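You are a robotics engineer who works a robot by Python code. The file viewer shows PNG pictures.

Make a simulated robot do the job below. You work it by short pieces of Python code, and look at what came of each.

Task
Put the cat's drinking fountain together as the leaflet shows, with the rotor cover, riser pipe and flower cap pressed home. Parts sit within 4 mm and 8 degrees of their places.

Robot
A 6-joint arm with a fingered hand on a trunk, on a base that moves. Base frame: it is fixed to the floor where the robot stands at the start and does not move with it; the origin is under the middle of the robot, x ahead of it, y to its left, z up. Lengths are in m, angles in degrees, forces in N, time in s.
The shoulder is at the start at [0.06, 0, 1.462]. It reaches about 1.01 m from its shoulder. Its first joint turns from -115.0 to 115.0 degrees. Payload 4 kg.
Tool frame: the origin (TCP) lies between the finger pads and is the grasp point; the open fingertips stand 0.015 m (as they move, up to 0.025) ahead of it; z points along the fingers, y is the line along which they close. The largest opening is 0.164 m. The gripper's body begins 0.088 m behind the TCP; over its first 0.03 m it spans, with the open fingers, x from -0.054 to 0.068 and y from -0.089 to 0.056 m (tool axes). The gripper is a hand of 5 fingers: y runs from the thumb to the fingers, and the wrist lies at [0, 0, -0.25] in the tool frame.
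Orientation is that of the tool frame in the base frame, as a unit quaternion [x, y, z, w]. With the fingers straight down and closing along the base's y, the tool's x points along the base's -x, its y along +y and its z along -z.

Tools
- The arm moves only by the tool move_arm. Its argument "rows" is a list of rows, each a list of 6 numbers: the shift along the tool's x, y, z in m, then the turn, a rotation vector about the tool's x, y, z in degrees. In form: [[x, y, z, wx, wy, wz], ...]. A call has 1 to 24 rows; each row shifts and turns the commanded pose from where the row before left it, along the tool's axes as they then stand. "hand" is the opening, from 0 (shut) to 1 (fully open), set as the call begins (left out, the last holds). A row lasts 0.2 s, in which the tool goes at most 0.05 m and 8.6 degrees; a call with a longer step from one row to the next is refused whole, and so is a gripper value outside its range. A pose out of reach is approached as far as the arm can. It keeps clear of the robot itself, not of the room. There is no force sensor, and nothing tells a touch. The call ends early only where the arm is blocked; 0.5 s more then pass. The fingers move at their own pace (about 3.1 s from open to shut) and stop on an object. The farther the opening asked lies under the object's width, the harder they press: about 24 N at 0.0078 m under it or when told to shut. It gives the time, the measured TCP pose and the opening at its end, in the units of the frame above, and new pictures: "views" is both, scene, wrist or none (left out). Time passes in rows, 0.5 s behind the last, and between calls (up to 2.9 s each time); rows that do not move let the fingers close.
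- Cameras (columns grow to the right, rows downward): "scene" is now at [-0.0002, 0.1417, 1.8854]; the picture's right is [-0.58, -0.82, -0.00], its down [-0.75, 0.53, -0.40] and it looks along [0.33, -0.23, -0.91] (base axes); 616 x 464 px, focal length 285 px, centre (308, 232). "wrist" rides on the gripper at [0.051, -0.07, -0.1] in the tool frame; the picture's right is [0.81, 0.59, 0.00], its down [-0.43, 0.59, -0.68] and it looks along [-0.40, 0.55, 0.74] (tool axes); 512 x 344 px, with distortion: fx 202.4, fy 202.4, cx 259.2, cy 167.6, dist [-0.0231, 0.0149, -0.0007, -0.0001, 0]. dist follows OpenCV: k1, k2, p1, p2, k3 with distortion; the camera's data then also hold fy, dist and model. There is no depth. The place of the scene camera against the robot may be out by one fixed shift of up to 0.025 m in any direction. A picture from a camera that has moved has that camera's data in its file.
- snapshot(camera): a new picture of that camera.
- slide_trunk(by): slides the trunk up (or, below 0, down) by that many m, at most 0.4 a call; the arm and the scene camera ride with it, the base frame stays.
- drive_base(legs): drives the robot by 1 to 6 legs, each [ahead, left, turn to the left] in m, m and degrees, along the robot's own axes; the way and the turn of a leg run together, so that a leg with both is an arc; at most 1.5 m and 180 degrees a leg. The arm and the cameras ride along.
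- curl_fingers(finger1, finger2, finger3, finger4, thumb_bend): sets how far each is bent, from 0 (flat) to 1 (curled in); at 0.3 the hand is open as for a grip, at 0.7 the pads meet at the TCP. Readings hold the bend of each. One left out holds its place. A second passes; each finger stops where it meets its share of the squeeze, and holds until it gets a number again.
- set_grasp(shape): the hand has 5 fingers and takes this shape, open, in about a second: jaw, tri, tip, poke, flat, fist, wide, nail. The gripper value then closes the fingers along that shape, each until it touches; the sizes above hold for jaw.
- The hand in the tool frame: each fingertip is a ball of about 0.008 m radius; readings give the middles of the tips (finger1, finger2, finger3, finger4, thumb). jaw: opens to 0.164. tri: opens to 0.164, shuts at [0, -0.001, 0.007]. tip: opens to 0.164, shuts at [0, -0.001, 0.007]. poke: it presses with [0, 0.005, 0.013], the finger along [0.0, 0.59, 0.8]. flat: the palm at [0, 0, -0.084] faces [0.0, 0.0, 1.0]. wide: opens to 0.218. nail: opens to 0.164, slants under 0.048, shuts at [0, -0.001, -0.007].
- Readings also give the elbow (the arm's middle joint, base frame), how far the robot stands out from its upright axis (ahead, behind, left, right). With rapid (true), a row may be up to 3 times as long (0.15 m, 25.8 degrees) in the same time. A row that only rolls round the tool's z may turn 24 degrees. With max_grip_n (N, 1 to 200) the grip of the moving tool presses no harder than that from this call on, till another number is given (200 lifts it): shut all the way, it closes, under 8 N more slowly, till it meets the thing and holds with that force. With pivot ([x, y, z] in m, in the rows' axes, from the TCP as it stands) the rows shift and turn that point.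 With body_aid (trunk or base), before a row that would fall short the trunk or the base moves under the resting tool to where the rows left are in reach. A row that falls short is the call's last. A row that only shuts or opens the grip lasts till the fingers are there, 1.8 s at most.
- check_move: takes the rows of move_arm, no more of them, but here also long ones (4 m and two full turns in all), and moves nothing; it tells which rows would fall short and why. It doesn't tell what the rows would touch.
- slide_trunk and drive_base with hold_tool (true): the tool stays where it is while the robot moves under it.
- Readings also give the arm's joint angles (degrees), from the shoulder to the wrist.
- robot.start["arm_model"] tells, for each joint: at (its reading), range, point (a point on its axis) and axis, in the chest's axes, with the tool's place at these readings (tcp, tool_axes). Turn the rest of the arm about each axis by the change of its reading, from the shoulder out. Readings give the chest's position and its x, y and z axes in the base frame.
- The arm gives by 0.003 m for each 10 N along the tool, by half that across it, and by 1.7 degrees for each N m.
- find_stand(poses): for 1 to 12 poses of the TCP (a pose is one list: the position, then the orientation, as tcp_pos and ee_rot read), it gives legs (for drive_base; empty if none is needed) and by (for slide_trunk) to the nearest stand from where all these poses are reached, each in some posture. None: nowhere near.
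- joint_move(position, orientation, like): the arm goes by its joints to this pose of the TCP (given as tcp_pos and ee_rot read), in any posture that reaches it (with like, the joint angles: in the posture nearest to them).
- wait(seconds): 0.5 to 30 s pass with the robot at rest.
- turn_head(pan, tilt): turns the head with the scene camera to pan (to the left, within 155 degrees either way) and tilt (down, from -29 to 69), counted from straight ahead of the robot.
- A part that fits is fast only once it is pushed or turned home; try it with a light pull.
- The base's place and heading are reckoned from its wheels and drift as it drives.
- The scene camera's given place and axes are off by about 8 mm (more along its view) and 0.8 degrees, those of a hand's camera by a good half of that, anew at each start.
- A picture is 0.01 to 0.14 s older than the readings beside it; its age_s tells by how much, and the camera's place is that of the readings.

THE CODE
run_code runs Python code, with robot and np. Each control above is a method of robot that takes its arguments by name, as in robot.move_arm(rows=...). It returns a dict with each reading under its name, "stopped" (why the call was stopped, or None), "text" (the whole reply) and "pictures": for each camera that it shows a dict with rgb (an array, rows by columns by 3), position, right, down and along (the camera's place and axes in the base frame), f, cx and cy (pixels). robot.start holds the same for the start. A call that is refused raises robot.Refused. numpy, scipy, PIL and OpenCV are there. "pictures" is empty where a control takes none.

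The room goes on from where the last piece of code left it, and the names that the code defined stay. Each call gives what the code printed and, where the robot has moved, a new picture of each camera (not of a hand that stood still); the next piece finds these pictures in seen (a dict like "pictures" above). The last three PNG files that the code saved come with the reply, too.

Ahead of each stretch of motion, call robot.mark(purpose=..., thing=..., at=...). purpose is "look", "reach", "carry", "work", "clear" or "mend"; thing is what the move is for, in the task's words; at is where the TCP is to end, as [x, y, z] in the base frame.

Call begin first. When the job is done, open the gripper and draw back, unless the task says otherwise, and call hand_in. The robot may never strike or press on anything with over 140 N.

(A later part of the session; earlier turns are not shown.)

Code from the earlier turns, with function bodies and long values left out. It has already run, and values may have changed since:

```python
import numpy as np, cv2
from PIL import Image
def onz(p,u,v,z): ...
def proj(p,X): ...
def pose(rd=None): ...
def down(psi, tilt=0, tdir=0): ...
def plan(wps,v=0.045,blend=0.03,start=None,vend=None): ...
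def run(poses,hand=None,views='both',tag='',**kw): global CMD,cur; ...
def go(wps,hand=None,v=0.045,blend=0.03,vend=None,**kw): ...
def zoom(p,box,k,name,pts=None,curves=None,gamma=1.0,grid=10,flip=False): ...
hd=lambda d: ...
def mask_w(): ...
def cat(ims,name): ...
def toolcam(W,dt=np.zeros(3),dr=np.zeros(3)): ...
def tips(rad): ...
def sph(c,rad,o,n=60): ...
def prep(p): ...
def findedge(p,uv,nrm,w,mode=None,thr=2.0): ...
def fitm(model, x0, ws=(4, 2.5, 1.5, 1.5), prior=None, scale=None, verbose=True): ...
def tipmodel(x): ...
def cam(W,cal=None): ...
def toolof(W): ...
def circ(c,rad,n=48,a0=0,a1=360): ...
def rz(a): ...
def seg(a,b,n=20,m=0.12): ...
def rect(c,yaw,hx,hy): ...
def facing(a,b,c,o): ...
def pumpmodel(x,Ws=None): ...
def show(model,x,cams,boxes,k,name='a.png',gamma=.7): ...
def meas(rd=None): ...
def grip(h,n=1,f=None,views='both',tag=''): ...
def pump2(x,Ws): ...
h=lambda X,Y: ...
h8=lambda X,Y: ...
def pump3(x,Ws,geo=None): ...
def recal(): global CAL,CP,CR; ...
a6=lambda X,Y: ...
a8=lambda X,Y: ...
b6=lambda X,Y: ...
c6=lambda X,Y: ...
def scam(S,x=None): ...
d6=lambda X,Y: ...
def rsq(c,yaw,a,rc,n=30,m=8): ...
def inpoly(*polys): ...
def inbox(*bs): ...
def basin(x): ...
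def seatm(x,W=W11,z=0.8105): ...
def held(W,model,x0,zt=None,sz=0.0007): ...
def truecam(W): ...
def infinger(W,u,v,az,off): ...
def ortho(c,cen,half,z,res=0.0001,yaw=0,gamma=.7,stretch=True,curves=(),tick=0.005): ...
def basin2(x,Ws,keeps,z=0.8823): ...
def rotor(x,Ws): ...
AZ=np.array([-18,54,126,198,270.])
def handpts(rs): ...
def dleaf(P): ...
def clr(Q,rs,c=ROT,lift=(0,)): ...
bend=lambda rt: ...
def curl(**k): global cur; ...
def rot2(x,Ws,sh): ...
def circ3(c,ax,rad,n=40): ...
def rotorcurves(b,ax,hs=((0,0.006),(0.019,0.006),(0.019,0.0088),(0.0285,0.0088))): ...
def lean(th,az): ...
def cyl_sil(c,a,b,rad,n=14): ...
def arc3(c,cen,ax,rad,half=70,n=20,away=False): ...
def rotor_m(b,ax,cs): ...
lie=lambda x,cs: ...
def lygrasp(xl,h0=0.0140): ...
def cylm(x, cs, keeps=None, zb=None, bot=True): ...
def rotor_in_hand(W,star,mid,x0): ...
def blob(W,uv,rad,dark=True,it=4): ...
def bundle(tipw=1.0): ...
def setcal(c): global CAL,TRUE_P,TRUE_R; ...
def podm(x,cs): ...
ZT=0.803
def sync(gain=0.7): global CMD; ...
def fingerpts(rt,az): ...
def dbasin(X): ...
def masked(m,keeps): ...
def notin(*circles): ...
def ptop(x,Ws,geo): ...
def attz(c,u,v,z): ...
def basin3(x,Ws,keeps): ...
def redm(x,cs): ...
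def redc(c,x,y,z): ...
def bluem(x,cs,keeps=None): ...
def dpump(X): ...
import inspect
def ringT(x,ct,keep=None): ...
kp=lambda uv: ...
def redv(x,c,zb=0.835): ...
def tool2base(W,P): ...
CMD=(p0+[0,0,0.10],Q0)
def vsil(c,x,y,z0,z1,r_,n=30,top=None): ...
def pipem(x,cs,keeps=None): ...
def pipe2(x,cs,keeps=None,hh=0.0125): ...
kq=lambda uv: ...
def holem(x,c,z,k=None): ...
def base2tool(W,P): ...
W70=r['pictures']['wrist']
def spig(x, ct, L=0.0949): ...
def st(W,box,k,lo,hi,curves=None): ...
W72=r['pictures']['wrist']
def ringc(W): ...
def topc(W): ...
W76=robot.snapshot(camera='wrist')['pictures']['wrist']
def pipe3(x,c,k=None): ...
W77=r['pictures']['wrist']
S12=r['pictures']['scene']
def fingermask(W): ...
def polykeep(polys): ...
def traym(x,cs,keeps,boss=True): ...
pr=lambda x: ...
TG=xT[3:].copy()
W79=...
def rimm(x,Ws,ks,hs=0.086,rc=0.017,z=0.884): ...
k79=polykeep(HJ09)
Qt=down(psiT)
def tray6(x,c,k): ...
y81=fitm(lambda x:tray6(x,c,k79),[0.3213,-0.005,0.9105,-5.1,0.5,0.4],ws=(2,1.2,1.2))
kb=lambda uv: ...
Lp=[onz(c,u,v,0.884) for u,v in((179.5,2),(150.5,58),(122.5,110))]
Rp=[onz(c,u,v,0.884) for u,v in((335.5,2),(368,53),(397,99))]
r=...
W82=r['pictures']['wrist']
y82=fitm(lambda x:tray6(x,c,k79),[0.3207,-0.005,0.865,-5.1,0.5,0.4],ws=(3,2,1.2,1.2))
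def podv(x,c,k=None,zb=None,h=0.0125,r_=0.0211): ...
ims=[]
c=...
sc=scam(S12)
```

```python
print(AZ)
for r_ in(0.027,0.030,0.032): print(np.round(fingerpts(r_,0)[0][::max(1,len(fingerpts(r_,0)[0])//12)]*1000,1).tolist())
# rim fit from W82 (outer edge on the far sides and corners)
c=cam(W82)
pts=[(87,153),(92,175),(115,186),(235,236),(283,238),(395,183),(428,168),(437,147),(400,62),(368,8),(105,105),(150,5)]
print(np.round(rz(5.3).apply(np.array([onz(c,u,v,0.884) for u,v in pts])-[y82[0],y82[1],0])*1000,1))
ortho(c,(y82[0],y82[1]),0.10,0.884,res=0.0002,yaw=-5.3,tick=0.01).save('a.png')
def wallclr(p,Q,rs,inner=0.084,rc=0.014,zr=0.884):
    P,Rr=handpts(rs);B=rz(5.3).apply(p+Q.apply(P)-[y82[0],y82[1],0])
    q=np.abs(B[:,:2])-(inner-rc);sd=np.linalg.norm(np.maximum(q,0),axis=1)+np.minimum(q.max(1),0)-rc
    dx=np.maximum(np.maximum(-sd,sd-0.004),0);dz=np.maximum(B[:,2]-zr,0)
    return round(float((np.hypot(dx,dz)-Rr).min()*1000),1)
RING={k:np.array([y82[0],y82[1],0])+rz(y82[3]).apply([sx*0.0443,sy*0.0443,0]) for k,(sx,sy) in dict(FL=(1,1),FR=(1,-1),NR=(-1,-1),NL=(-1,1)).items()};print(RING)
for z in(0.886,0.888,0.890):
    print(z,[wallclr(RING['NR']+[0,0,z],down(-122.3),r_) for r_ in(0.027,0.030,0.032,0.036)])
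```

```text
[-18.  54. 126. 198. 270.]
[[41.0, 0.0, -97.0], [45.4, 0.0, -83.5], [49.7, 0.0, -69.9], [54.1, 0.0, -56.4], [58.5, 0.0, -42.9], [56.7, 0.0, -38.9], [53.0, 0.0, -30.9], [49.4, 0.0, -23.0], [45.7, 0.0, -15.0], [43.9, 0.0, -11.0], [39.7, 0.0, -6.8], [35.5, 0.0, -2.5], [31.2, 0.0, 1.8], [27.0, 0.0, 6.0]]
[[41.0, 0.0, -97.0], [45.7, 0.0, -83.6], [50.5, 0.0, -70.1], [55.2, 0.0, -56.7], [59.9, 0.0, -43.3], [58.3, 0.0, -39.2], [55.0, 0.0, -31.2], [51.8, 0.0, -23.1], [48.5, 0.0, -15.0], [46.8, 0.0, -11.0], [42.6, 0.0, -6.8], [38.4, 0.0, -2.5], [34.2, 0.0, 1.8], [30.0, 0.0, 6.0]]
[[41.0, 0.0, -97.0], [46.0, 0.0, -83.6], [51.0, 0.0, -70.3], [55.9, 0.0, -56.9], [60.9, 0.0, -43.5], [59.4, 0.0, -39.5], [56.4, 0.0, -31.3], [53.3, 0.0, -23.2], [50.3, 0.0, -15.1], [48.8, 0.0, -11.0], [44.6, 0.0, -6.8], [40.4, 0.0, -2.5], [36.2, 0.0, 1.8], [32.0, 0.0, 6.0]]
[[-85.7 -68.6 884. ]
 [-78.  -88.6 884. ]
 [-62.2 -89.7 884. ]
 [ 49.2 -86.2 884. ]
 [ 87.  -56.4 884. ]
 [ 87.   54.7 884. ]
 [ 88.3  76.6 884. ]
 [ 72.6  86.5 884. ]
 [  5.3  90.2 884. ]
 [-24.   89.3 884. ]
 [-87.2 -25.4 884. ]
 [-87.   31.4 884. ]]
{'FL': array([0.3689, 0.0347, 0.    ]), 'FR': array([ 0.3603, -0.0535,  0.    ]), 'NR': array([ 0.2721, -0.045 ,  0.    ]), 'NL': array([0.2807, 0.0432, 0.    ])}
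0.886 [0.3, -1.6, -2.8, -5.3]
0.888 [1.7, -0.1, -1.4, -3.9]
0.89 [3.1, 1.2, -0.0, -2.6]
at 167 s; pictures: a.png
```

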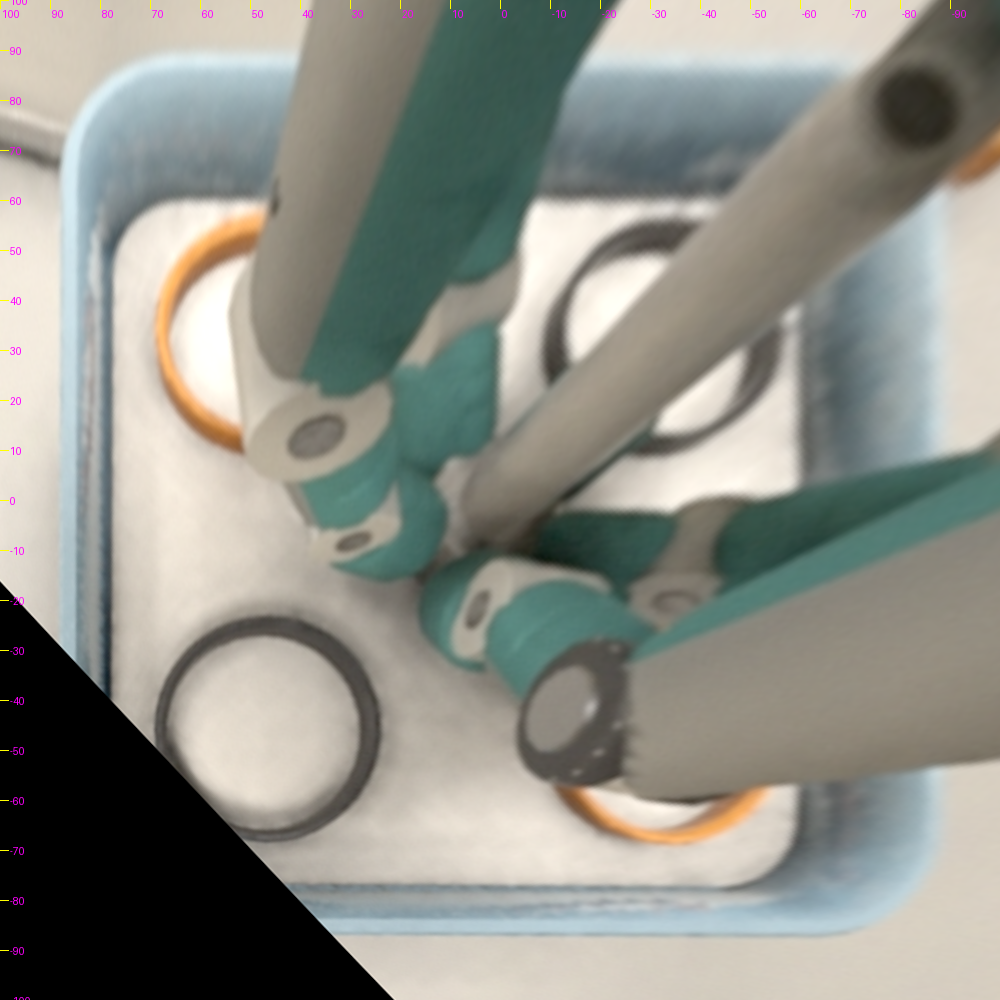

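```python
PS=dict(FL=-86.3,FR=-104.3,NR=-122.3,NL=-140.3)
robot.mark(purpose='clear',thing='filter tray',at=[0.3207,-0.0052,0.962])
p0=CMD[0].copy()
r=run([(p0+[0,0,0.003],Qt),(p0+[0,0,0.006],Qt),(p0+[0,0,0.009],Qt)]+plan([(np.array([p0[0],p0[1],0.962]),Qt)],v=0.035,start=(p0+[0,0,0.009],Qt),vend=0.02),hand=0.37,views='wrist',tag='off tray')
W83=r['pictures']['wrist']
robot.mark(purpose='reach',thing='orange pod',at=[0.2015,-0.533,0.821])
Qa=down(PS['NR'])
r=go([(np.array([0.325,-0.16,0.965]),down(-110)),(np.array([0.2015,-0.533,0.90]),Qa),(np.array([0.2015,-0.533,0.852]),Qa)],v=0.048,blend=0.04,vend=0.012,views='both',tag='podB hover')
W84=r['pictures']['wrist'];S13=r['pictures']['scene']
Image.fromarray(W83['rgb']).resize((1024,688),Image.BICUBIC).save('a.png')
zoom(W84,(190,70,330,200),7,'b.png',gamma=.8)
```

```text
t 168.8 tcp [ 0.3202 -0.0064  0.9619] err mm [-0.4 -1.1 -0.1] rot err [0.  0.  0.1] w 0.0576 j [-18.0, 45.1, 0.0, 141.2, -0.7, -6.3, 34.4] chest z 1.3958 stopped None
t 172.8 tcp [ 0.2026 -0.5334  0.8507] err mm [ 1.1 -0.4 -1.3] rot err [ 0.3 -0.1 -0.2] w 0.0576 j [72.2, 68.6, 0.0, 99.5, 0.1, 12.0, -39.9] chest z 1.3973 stopped None
at 173 s; pictures: scene, wrist, a.png, b.png
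```

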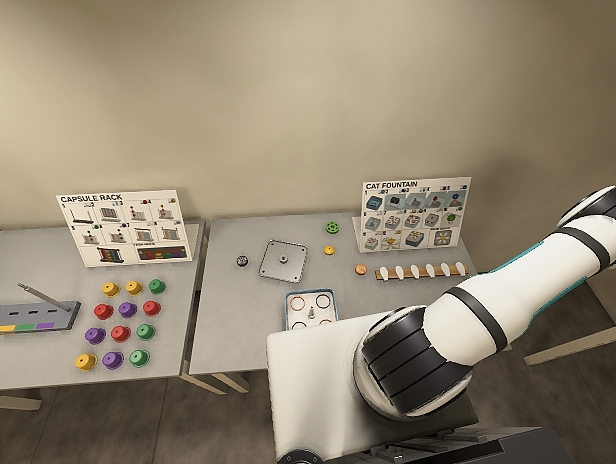

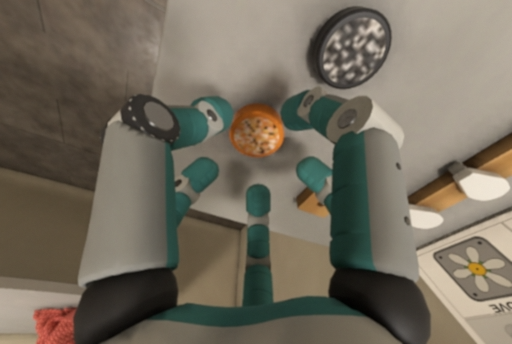

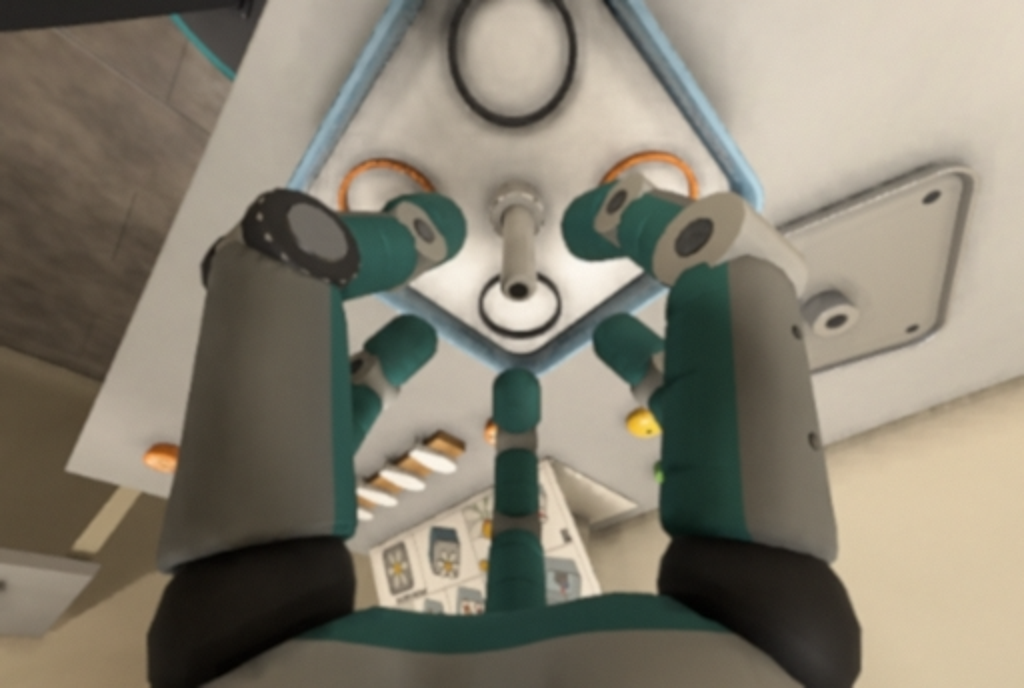

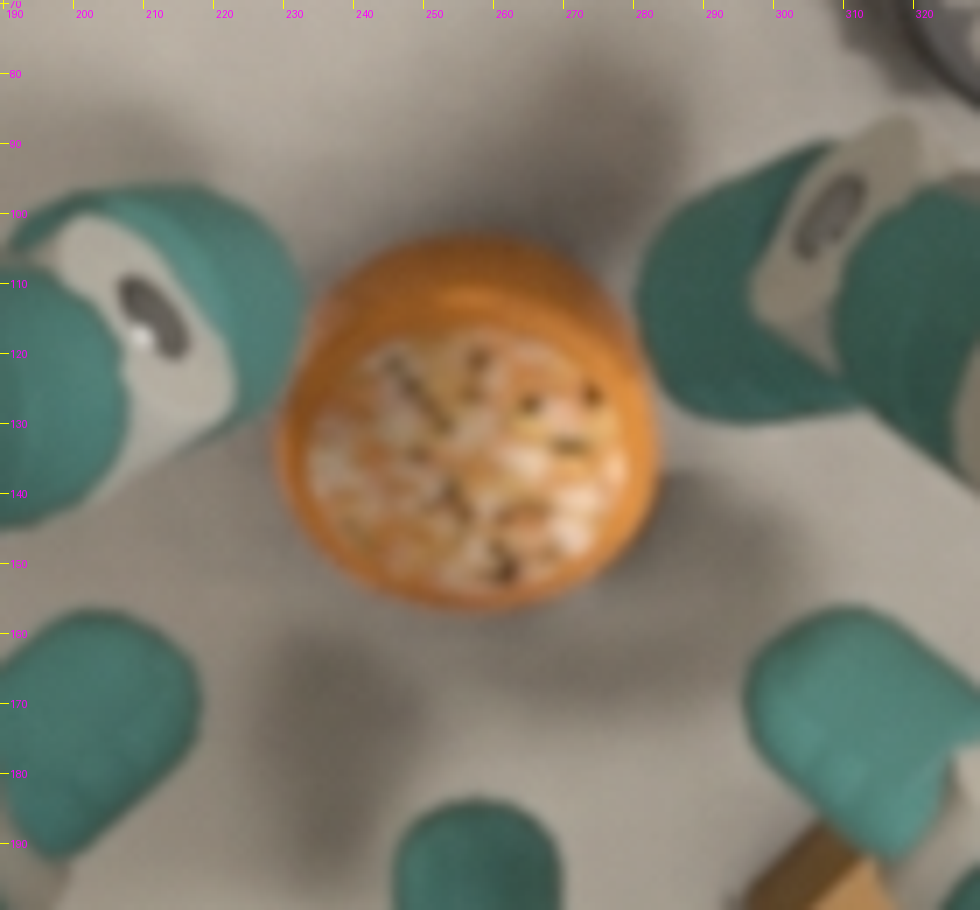

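```python
c=cam(W84)
def podv(x,c,k=None,zb=None,h=0.013,r_=0.0211):
    zb=ZT if zb is None else zb
    a=hd(c['position']-[x[0],x[1],0])
    return [(c,circ([x[0],x[1],zb],r_,24,a-60,a+60),None,k),(c,circ([x[0],x[1],zb+h],r_,40,a+75,a+285),None,k)]
xpb=fitm(lambda x:podv(x,c,h=x[2],r_=x[3]),[0.2015,-0.533,0.013,0.0211],ws=(3,2,1.5))
g0_=onz(c,353,49,ZT+0.012)
xpc=fitm(lambda x:podv(x,c,h=xpb[2],r_=xpb[3]),g0_[:2],ws=(4,3,2,1.5))
HJ37=[[(118,110),(135,92),(165,102),(200,96),(234,104),(234,135),(178,150),(176,180),(195,156),(220,158),(220,180),(180,225),(178,344),(70,344),(80,275),(100,130)],[(280,105),(312,86),(330,96),(370,97),(404,135),(420,275),(440,344),(325,344),(328,210),(295,175),(298,156),(330,158),(330,145),(280,128)],[(243,182),(272,182),(275,344),(242,344)],[(248,100),(270,100),(270,152),(248,152)]]
k37=polykeep(HJ37);c3=cam(W83)
y83=fitm(lambda x:tray6(x,c3,k37)[1:],y82,ws=(2,1.5,1.2))
cat([zoom(W84,(215,0,400,170),5,None,curves=[proj(c,P) for _,P,_,_ in podv(xpb,c,h=xpb[2],r_=xpb[3])+podv(xpc,c,h=xpb[2],r_=xpb[3])]),zoom(W83,(140,0,390,200),4,None,curves=[proj(c3,P) for _,P,_,_ in tray6(y83,c3,k37)[1:]])],'a.png')
print(toolof(W84)[0],toolof(W83)[0])
```

```text
fit [ 0.2017 -0.5367  0.0094  0.022 ] n 60 med res px 0.27
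fit [ 0.2363 -0.4596] n 59 med res px 0.5
fit [ 0.3207 -0.0048  0.8706 -5.5711 -0.0071  0.1188] n 128 med res px 0.07
[ 0.2016 -0.5343  0.8517] [ 0.3206 -0.005   0.9626]
at 173 s; pictures: a.png
```

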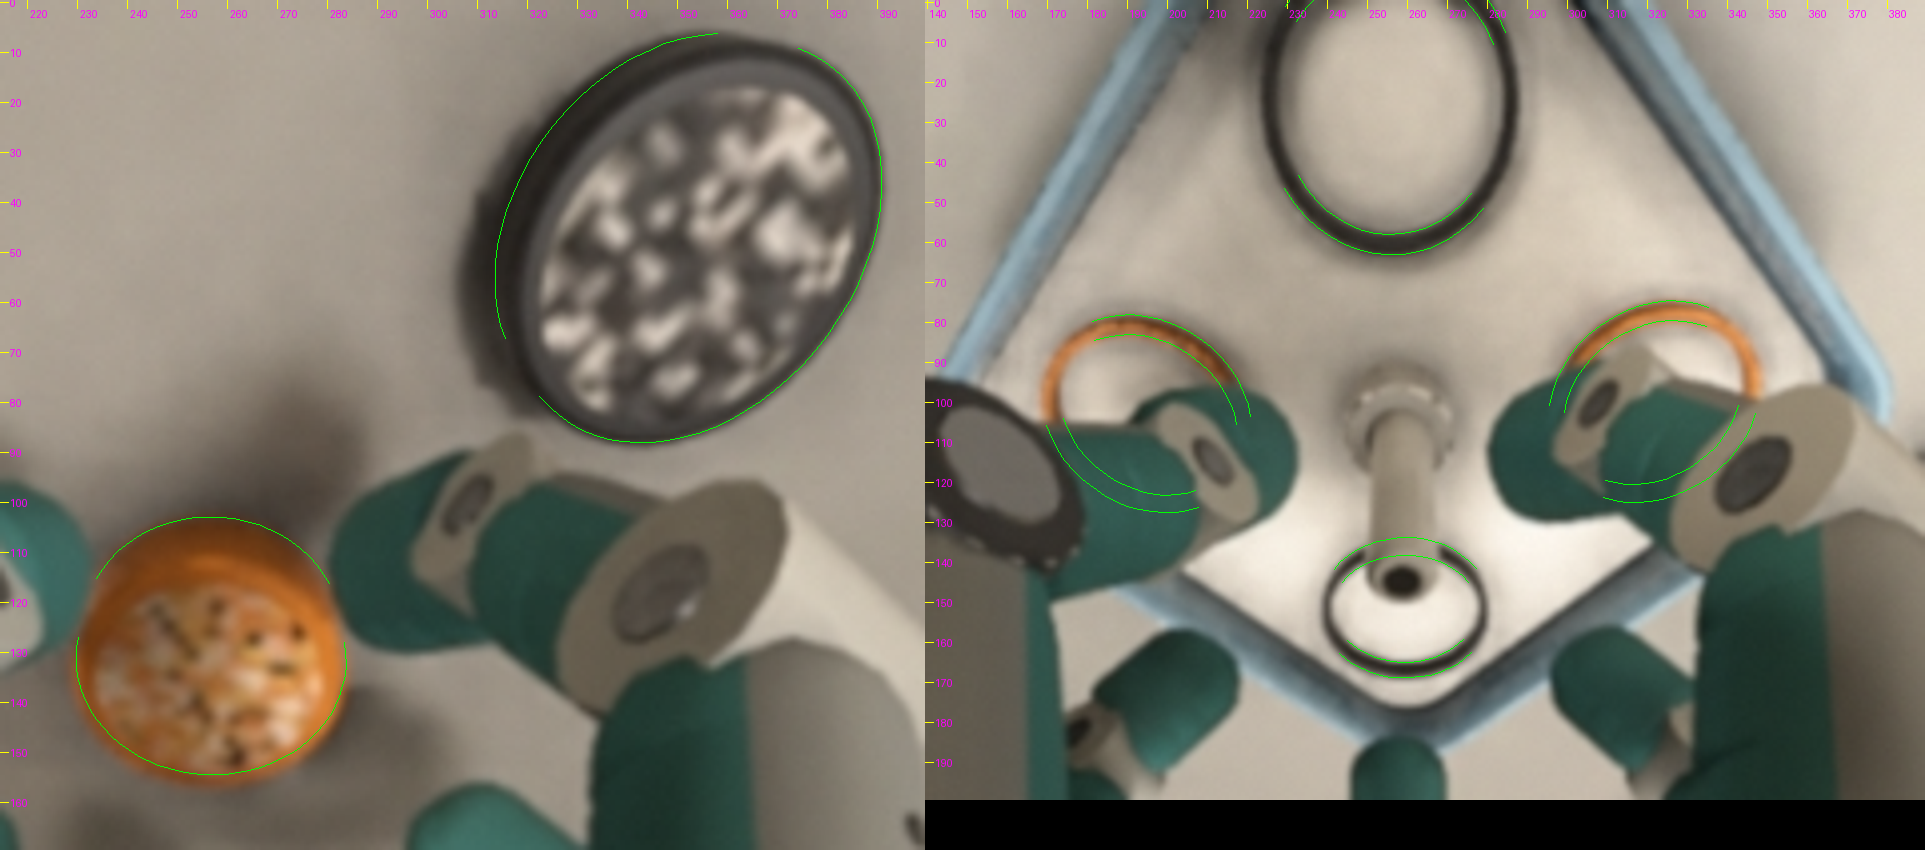

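```python
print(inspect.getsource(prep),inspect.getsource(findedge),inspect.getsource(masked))
def feat(W,fn,camf=None):
    a=W['rgb'].astype(float);g=np.clip(fn(a[...,0],a[...,1],a[...,2]),0,255)
    d={k:v for k,v in W.items() if not k.startswith('_') and k not in('sm','F','G')};d['rgb']=np.dstack([g,g,g]).astype(np.uint8);return d
print(W84.keys())
```

```text
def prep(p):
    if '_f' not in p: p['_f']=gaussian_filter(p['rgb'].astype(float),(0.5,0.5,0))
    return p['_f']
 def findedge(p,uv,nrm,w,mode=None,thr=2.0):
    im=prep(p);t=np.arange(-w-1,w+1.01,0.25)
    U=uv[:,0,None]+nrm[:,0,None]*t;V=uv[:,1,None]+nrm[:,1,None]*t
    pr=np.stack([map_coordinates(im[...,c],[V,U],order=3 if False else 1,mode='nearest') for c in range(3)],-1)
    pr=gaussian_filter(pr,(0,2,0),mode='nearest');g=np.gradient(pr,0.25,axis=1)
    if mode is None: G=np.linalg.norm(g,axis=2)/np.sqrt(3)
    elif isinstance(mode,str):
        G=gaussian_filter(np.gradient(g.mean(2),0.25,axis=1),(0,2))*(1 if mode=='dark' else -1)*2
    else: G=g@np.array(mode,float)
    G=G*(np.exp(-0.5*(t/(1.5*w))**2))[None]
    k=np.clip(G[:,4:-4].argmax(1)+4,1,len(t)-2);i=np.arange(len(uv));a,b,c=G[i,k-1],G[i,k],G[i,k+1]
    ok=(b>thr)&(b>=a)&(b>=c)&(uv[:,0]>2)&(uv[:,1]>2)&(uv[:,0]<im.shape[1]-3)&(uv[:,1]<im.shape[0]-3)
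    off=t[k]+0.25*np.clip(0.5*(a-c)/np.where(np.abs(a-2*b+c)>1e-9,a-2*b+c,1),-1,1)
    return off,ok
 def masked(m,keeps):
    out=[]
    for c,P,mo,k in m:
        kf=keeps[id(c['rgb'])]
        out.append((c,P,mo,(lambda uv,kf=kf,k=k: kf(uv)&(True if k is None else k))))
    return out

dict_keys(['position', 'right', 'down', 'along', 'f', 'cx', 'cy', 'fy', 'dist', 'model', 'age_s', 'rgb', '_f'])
at 173 s; pictures: none, as the robot has not moved
```

```python
orange=lambda r,g,b:np.clip((r-b)/(r+b+20),0.1,0.33)*700
def podf(x,c,k=None,zb=None,h=0.0135,r_=0.0213):
    return podv(x,c,k,zb,h,r_)
co=cam(feat(W84,orange))
xpb=fitm(lambda x:podf(x,co,h=x[2],r_=x[3]),[0.2015,-0.536,0.013,0.0213],ws=(2,1.5,1.2))
xpc=fitm(lambda x:podf(x,c,h=xpb[2],r_=xpb[3])[1:],xpc,ws=(2,1.5))
zoom(W84,(215,0,400,170),5,'a.png',curves=[proj(c,P) for _,P,_,_ in podv(xpb,c,h=xpb[2],r_=xpb[3])+podv(xpc,c,h=xpb[2],r_=xpb[3])])
zoom(co,(215,90,300,170),6,'b.png')
```

```text
fit [ 0.2017 -0.5369  0.0129  0.0226] n 64 med res px 0.14
fit [ 0.2341 -0.4589] n 28 med res px 0.18
at 173 s; pictures: a.png, b.png
```

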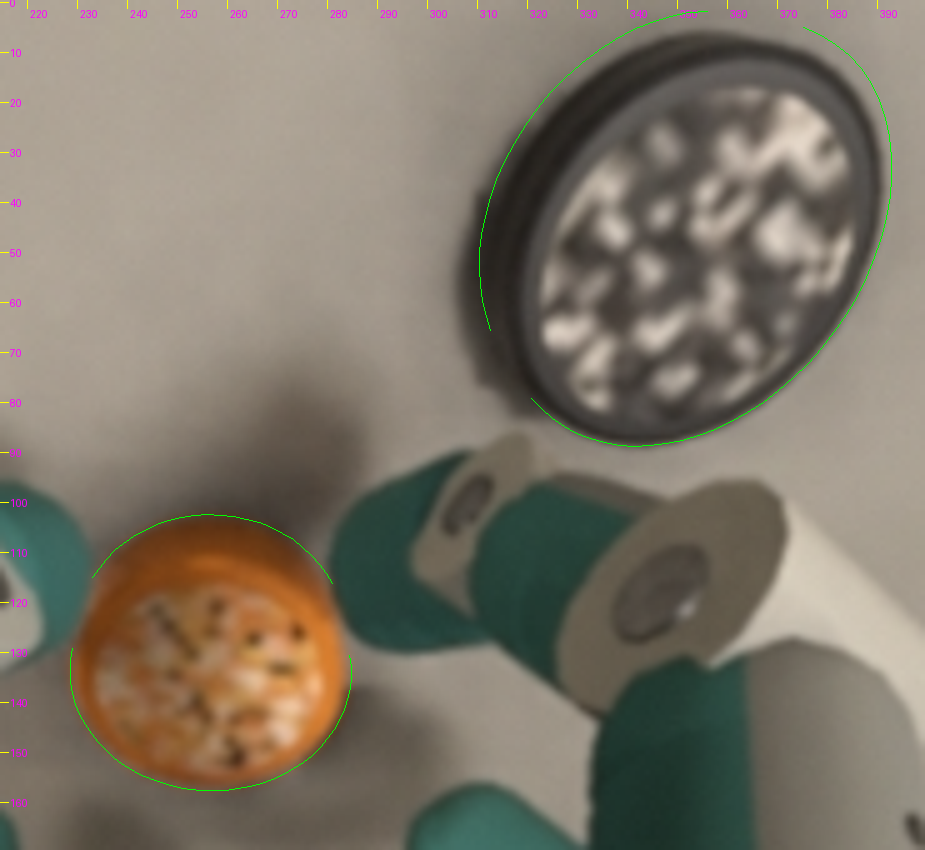

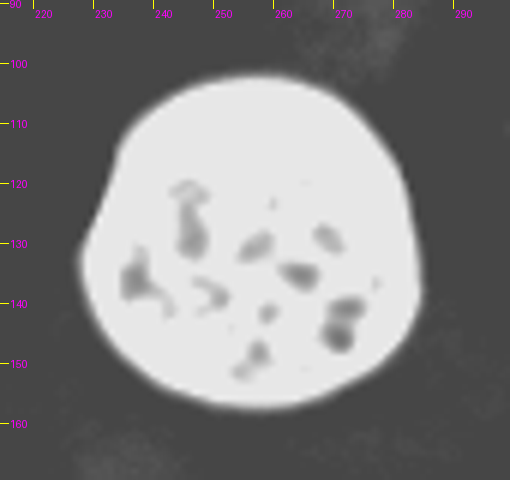

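```python
def descend_to(W,xy,z,Q,hand=None,tag='',views='wrist'):
    pc=toolof(W)[0];pm=0.5*(pc+pose()[0])
    tg=np.array([CMD[0][0]+xy[0]-pc[0],CMD[0][1]+xy[1]-pc[1],CMD[0][2]+z-pm[2]])
    return go([(tg+[0,0,0.012],Q),(tg,Q)],hand=hand,v=0.018,blend=0.01,vend=0.005,views=views,tag=tag)
r=descend_to(W84,xpb[:2],0.8207,Qa,hand=0.32,tag='podB down');W85=r['pictures']['wrist']
r=grip(0.21,1,9,views='wrist',tag='grip podB');W86=r['pictures']['wrist']
cat([zoom(W,(190,90,330,210),5,None,gamma=.8) for W in(W85,W86)],'a.png')
```

```text
t 174.1 tcp [ 0.2014 -0.5375  0.823 ] err mm [-0.3 -1.9  1.5] rot err [ 0.3 -0.1 -0.2] w 0.0524 j [72.3, 73.2, 0.0, 95.5, 0.2, 11.4, -40.1] chest z 1.3973 stopped None
t 175.2 tcp [ 0.2018 -0.5374  0.8229] err mm [ 0.1 -1.8  1.4] rot err [ 0.3 -0.1 -0.2] w 0.0419 j [72.3, 73.2, 0.0, 95.5, 0.2, 11.4, -40.0] chest z 1.3972 stopped None
bend [0.61, 0.61, 0.61, 0.61, 0.6] tips r [27.  27.7 28.1 27.7 27.3] z [5.6 5.2 6.3 5.7 5.7]
at 175 s; pictures: scene, wrist, a.png
```

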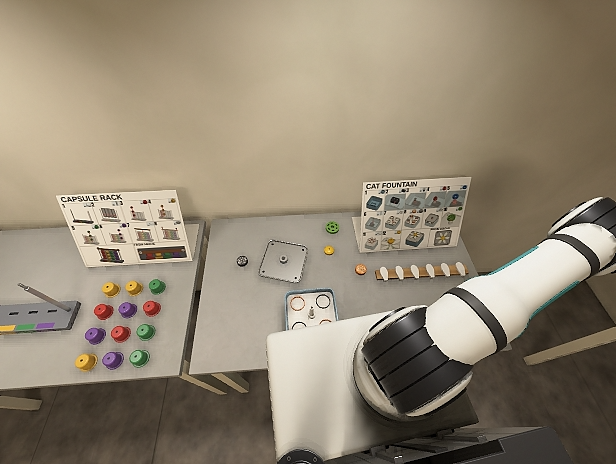

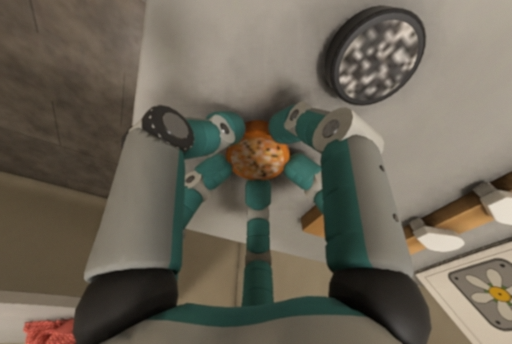

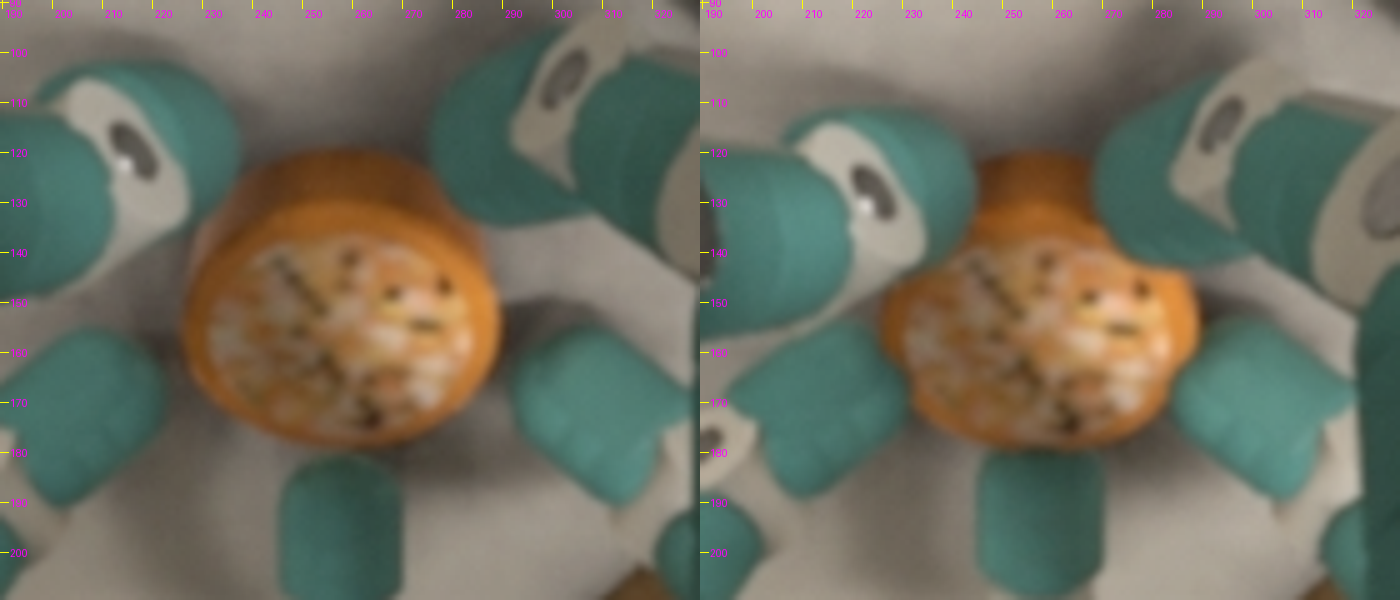

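```python
RING={k:np.array([0.3206,-0.0050,0])+rz(-5.55).apply([sx*0.0443,sy*0.0443,0]) for k,(sx,sy) in dict(FL=(1,1),FR=(1,-1),NR=(-1,-1),NL=(-1,1)).items()}
def tipr(r): return np.linalg.norm(np.array(r['fingertips'])[:,:2],axis=1).mean()
def podT(x,ct,k,r_=0.0213,h=0.0135):
    a=hd(ct['position'])
    return [(ct,circ([x[0],x[1],x[2]+h],r_,40,a-35,a+35),None,k),(ct,circ([x[0],x[1],x[2]],r_,90),None,k)]
kpod=lambda uv:((uv[:,0]>246)&(uv[:,0]<267)&(uv[:,1]<135))|((uv[:,1]>146)&(uv[:,1]<156))|((uv[:,1]>170)&(((uv[:,0]>235)&(uv[:,0]<245))|((uv[:,0]>270)&(uv[:,0]<281))))
ct=truecam(W85);print(fitm(lambda x:podT(x,ct,None,h=x[3]),[0,0,0.005,0.0135],ws=(3,2,1.5)))
robot.mark(purpose='carry',thing='orange pod',at=[RING['NR'][0],RING['NR'][1],0.89])
r=run([(CMD[0]+[0,0,z],CMD[1]) for z in (0.005,0.015,0.03)],views='wrist',tag='lift podB');W87=r['pictures']['wrist']
print(tipr(r))
if tipr(r)>0.0265:
    ph=RING['NR']+[0,0,0.908]
    r=go([(np.array([0.25,-0.42,0.925]),Qa),(np.array([0.285,-0.16,0.932]),Qa),(ph+[0,0,0.022],Qa),(ph,Qa)],v=0.042,blend=0.04,vend=0.007,views='wrist',tag='podB over ring')
    W88=r['pictures']['wrist'];print(tipr(r),toolof(W88)[0])
    Image.fromarray(W88['rgb']).resize((1024,688),Image.BICUBIC).save('a.png')
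```

```text
fit [ 0.0012 -0.0014  0.0041  0.0133] n 130 med res px 0.13
[ 0.0012 -0.0014  0.0041  0.0133]
t 176.2 tcp [ 0.2011 -0.5358  0.8528] err mm [-0.6 -0.2  1.3] rot err [ 0.2 -0.  -0.2] w 0.0413 j [72.3, 68.5, 0.0, 99.4, 0.1, 12.2, -40.0] chest z 1.3972 stopped None
0.027418695790285098
t 180.4 tcp [ 0.2727 -0.0459  0.908 ] err mm [ 0.5 -1.1  0. ] rot err [-0.1  0.1 -0.2] w 0.0413 j [-11.8, 57.9, 0.0, 142.4, -0.5, -20.3, 44.6] chest z 1.3958 stopped None
0.027344384533324974 [ 0.2729 -0.0459  0.9082]
at 180 s; pictures: scene, wrist, a.png
```

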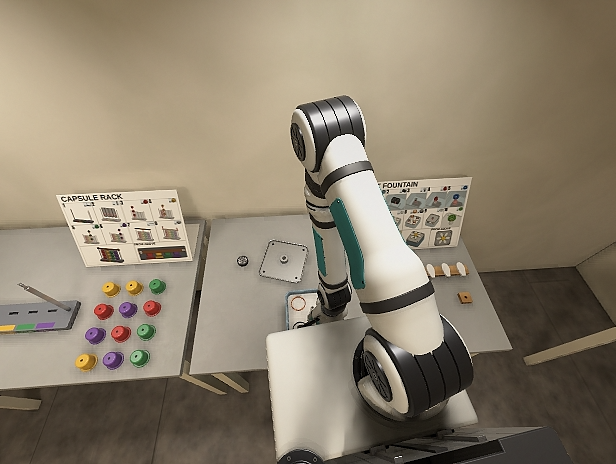

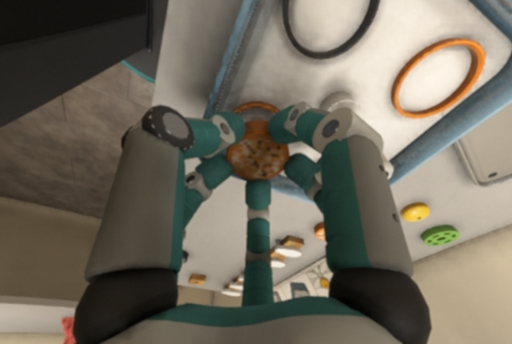

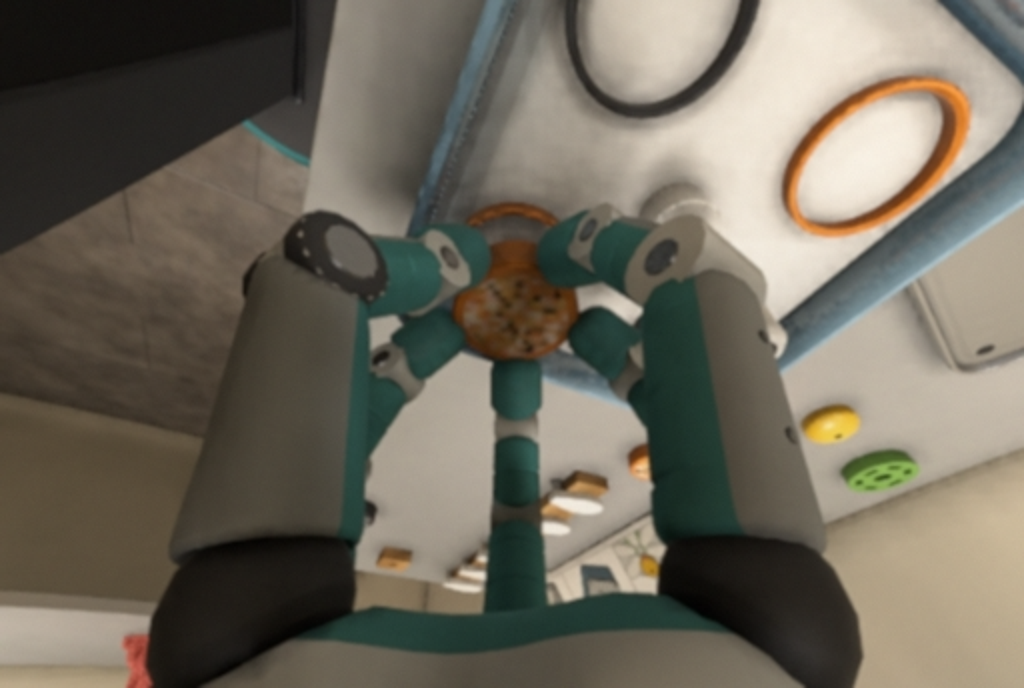

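```python
HPOD=[[(140,118),(160,103),(190,114),(220,110),(246,118),(267,118),(272,110),(300,100),(325,107),(350,105),(392,150),(392,178),(415,270),(440,344),(70,344),(85,275),(120,135)]]
kP=polykeep(HPOD)
def ringsm(x,c,k):
    out=[]
    for sx,sy in((1,1),(1,-1),(-1,1),(-1,-1)):
        C=np.array([x[0],x[1],x[2]])+rz(x[3]).apply([sx*TG[3],sy*TG[3],0]);a=hd(c['position']-C);Ro,Ri,hr=TG[4:7]
        out+=[(c,circ(C,Ro,24,a-60,a+60),None,k),(c,circ(C+[0,0,hr],Ro,24,a+120,a+240),None,k),(c,circ(C+[0,0,hr],Ri,24,a-60,a+60),None,k),(c,circ(C,Ri,24,a+120,a+240),None,k)]
    return out
def ringxy(x,key):
    sx,sy=dict(FL=(1,1),FR=(1,-1),NR=(-1,-1),NL=(-1,1))[key];return np.array(x[:3])+rz(x[3]).apply([sx*TG[3],sy*TG[3],0])
def podcheck(W,key,use=None,z0=0.869):
    c=cam(W);ct=truecam(W)
    sel=lambda m:m if use is None else [m[i] for i in range(16) if ['FL','FR','NL','NR'][i//4] in use]
    y=fitm(lambda x:sel(ringsm(x,c,kP)),[0.3206,-0.005,z0,-5.55],ws=(2.5,1.5,1.2),prior=lambda x:np.array([(x[2]-z0)*1000,(x[3]+5.55)*2]))
    xp_=fitm(lambda x:podT(x,ct,kpod),[0.0005,-0.0005,0.0045],ws=(2.5,1.5,1.2),prior=lambda x:np.array([(x[2]-0.0045)*500]))
    pb=tool2base(W,xp_+[0,0,0.0135]);d=ringxy(y,key)-pb;print('ring',ringxy(y,key),'pod bottom',pb,'d',np.round(d*1000,1))
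    zoom(W,(150,0,500,200),4,'a.png',gamma=.8,curves=[proj(c,P) for _,P,_,_ in sel(ringsm(y,c,kP))]+[proj(ct,P) for _,P,_,_ in podT(xp_,ct,None)])
    return d,y,xp_
d,y,xp_=podcheck(W88,'NR')
```

```text
fit [ 0.32   -0.0057  0.869  -5.5742] n 178 med res px 0.19
fit [ 0.0009 -0.0012  0.0036] n 46 med res px 0.1
ring [ 0.2716 -0.0455  0.869 ] pod bottom [ 0.2724 -0.0445  0.8912] d [ -0.8  -1.  -22.2]
at 180 s; pictures: a.png
```

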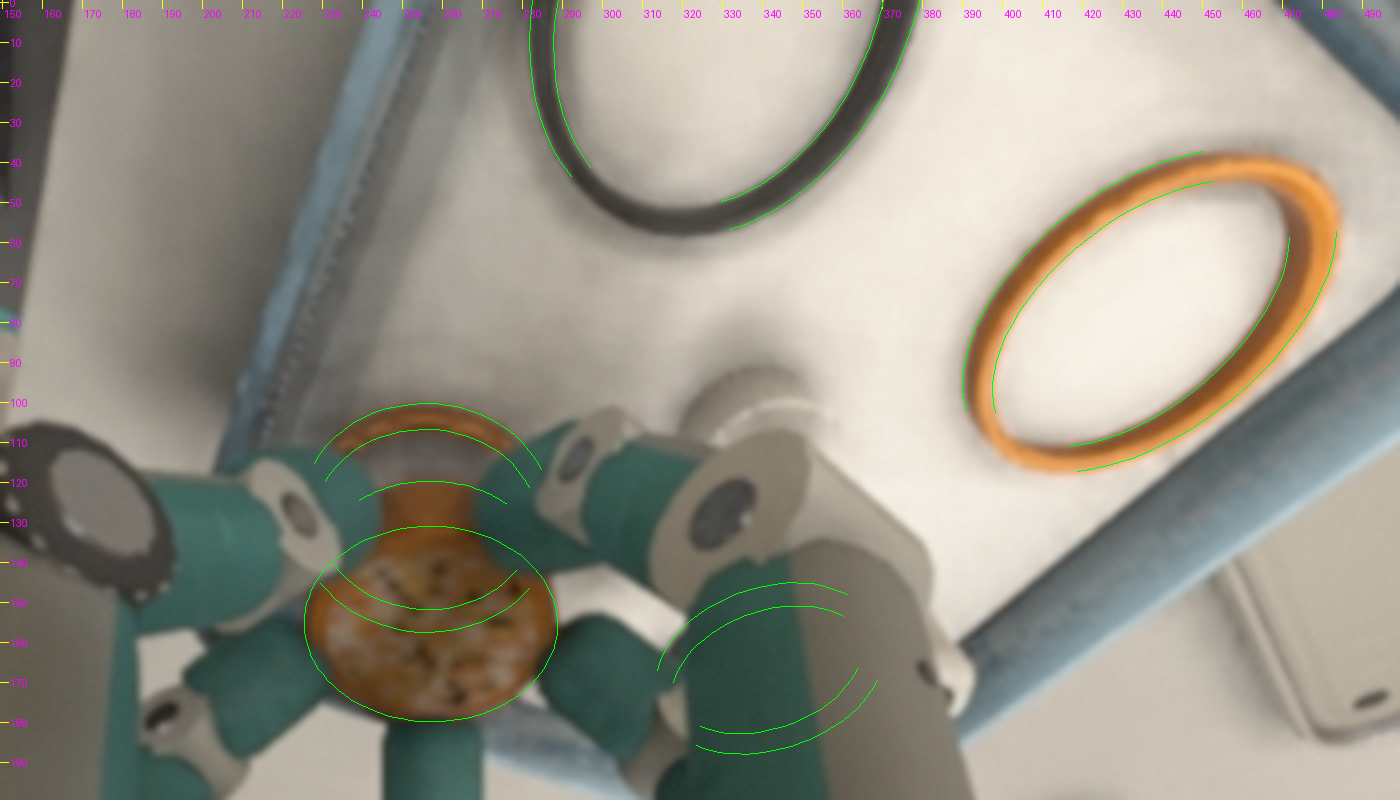

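```python
dd=np.array([-0.0011,-0.0002,-0.0178])
r=run([(CMD[0]+dd*f_,CMD[1]) for f_ in([0.6,0.6,0.35],[1,1,0.7],[1,1,0.9],[1,1,1])],views='wrist',tag='podB in ring')
W89=r['pictures']['wrist'];print(r['fingertips'],toolof(W89)[0])
d,y,xp_=podcheck(W89,'NR')
```

```text
t 181.5 tcp [ 0.2713 -0.0458  0.8897] err mm [ 0.2 -0.8 -0.5] rot err [-0.1  0.1 -0.2] w 0.0413 j [-11.9, 61.5, 0.0, 140.2, -0.4, -21.8, 44.7] chest z 1.3959 stopped None
[[0.0259, -0.0075, 0.0056], [0.0173, 0.0221, 0.0063], [-0.0159, 0.0226, 0.0064], [-0.0254, -0.0078, 0.006], [0.0001, -0.0273, 0.0057]] [ 0.2717 -0.0454  0.8903]
fit [ 0.3199 -0.0054  0.8685 -5.5385] n 155 med res px 0.25
fit [ 0.0014 -0.0026  0.0023] n 53 med res px 0.23
ring [ 0.2715 -0.0452  0.8685] pod bottom [ 0.2702 -0.0428  0.8745] d [ 1.2 -2.4 -6.1]
at 182 s; pictures: scene, wrist, a.png
```

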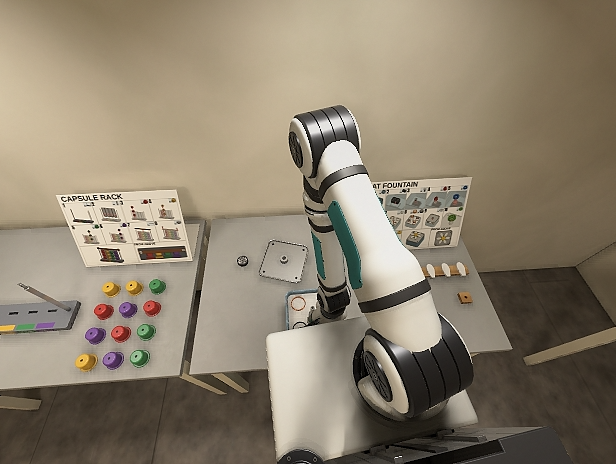

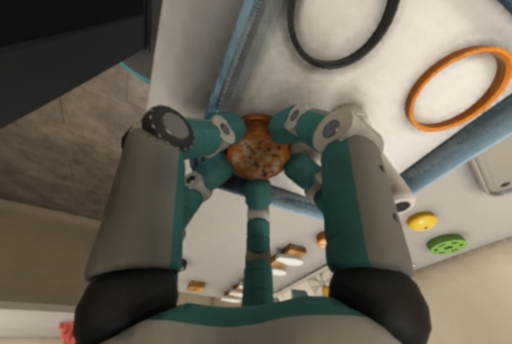

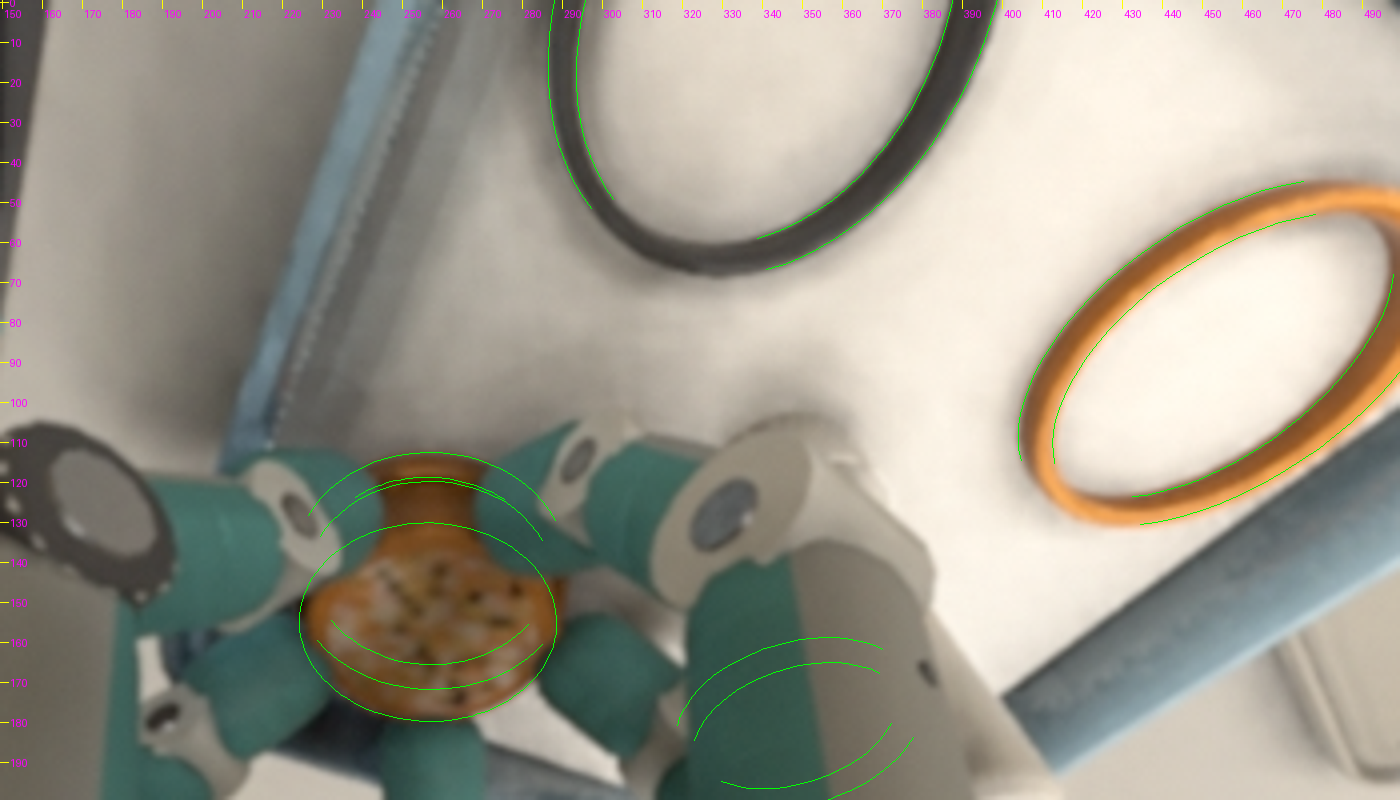

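```python
def letgo(thing,hand,z,views='wrist',hold=2):
    p0,Q0=CMD;robot.mark(purpose='clear',thing=thing,at=[p0[0],p0[1],z])
    return run([CMD]*hold+plan([(np.array([p0[0],p0[1],z]),Q0)],v=0.025,vend=0.02),hand=hand,views=views,tag='let go '+thing)
r=letgo('orange pod',0.28,0.925,hold=1);W90=r['pictures']['wrist']
Qa=down(PS['FR'])
robot.mark(purpose='reach',thing='dark pod',at=[0.2355,-0.459,0.821])
r=go([(np.array([0.285,-0.18,0.935]),down(-116)),(np.array([0.2355,-0.459,0.895]),Qa),(np.array([0.2355,-0.459,0.852]),Qa)],hand=0.36,v=0.048,blend=0.04,vend=0.012,views='wrist',tag='podC hover')
W91=r['pictures']['wrist'];c=cam(W91)
xpc=fitm(lambda x:podf(x,c),[0.2355,-0.459],ws=(2.5,1.5,1.2))
cat([zoom(W90,(190,60,330,200),5,None,gamma=.8),zoom(W91,(190,60,330,200),5,None,gamma=.8,curves=[proj(c,P) for _,P,_,_ in podf(xpc,c)])],'a.png');print(toolof(W91)[0])
```

```text
t 183.2 tcp [ 0.272  -0.0453  0.9262] err mm [ 0.9 -0.3  1.2] rot err [-0.1  0.1 -0.2] w 0.0448 j [-11.9, 54.3, 0.0, 144.7, -0.4, -19.0, 44.7] chest z 1.3958 stopped None
t 186.8 tcp [ 0.2358 -0.4597  0.8517] err mm [ 0.3 -0.7 -0.3] rot err [-0.1  0.2 -0.2] w 0.0584 j [64.4, 66.4, 0.0, 109.4, -2.5, 4.2, -47.4] chest z 1.3966 stopped None
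fit [ 0.2353 -0.4599] n 62 med res px 0.12
[ 0.2362 -0.4609  0.852 ]
at 187 s; pictures: scene, wrist, a.png
```

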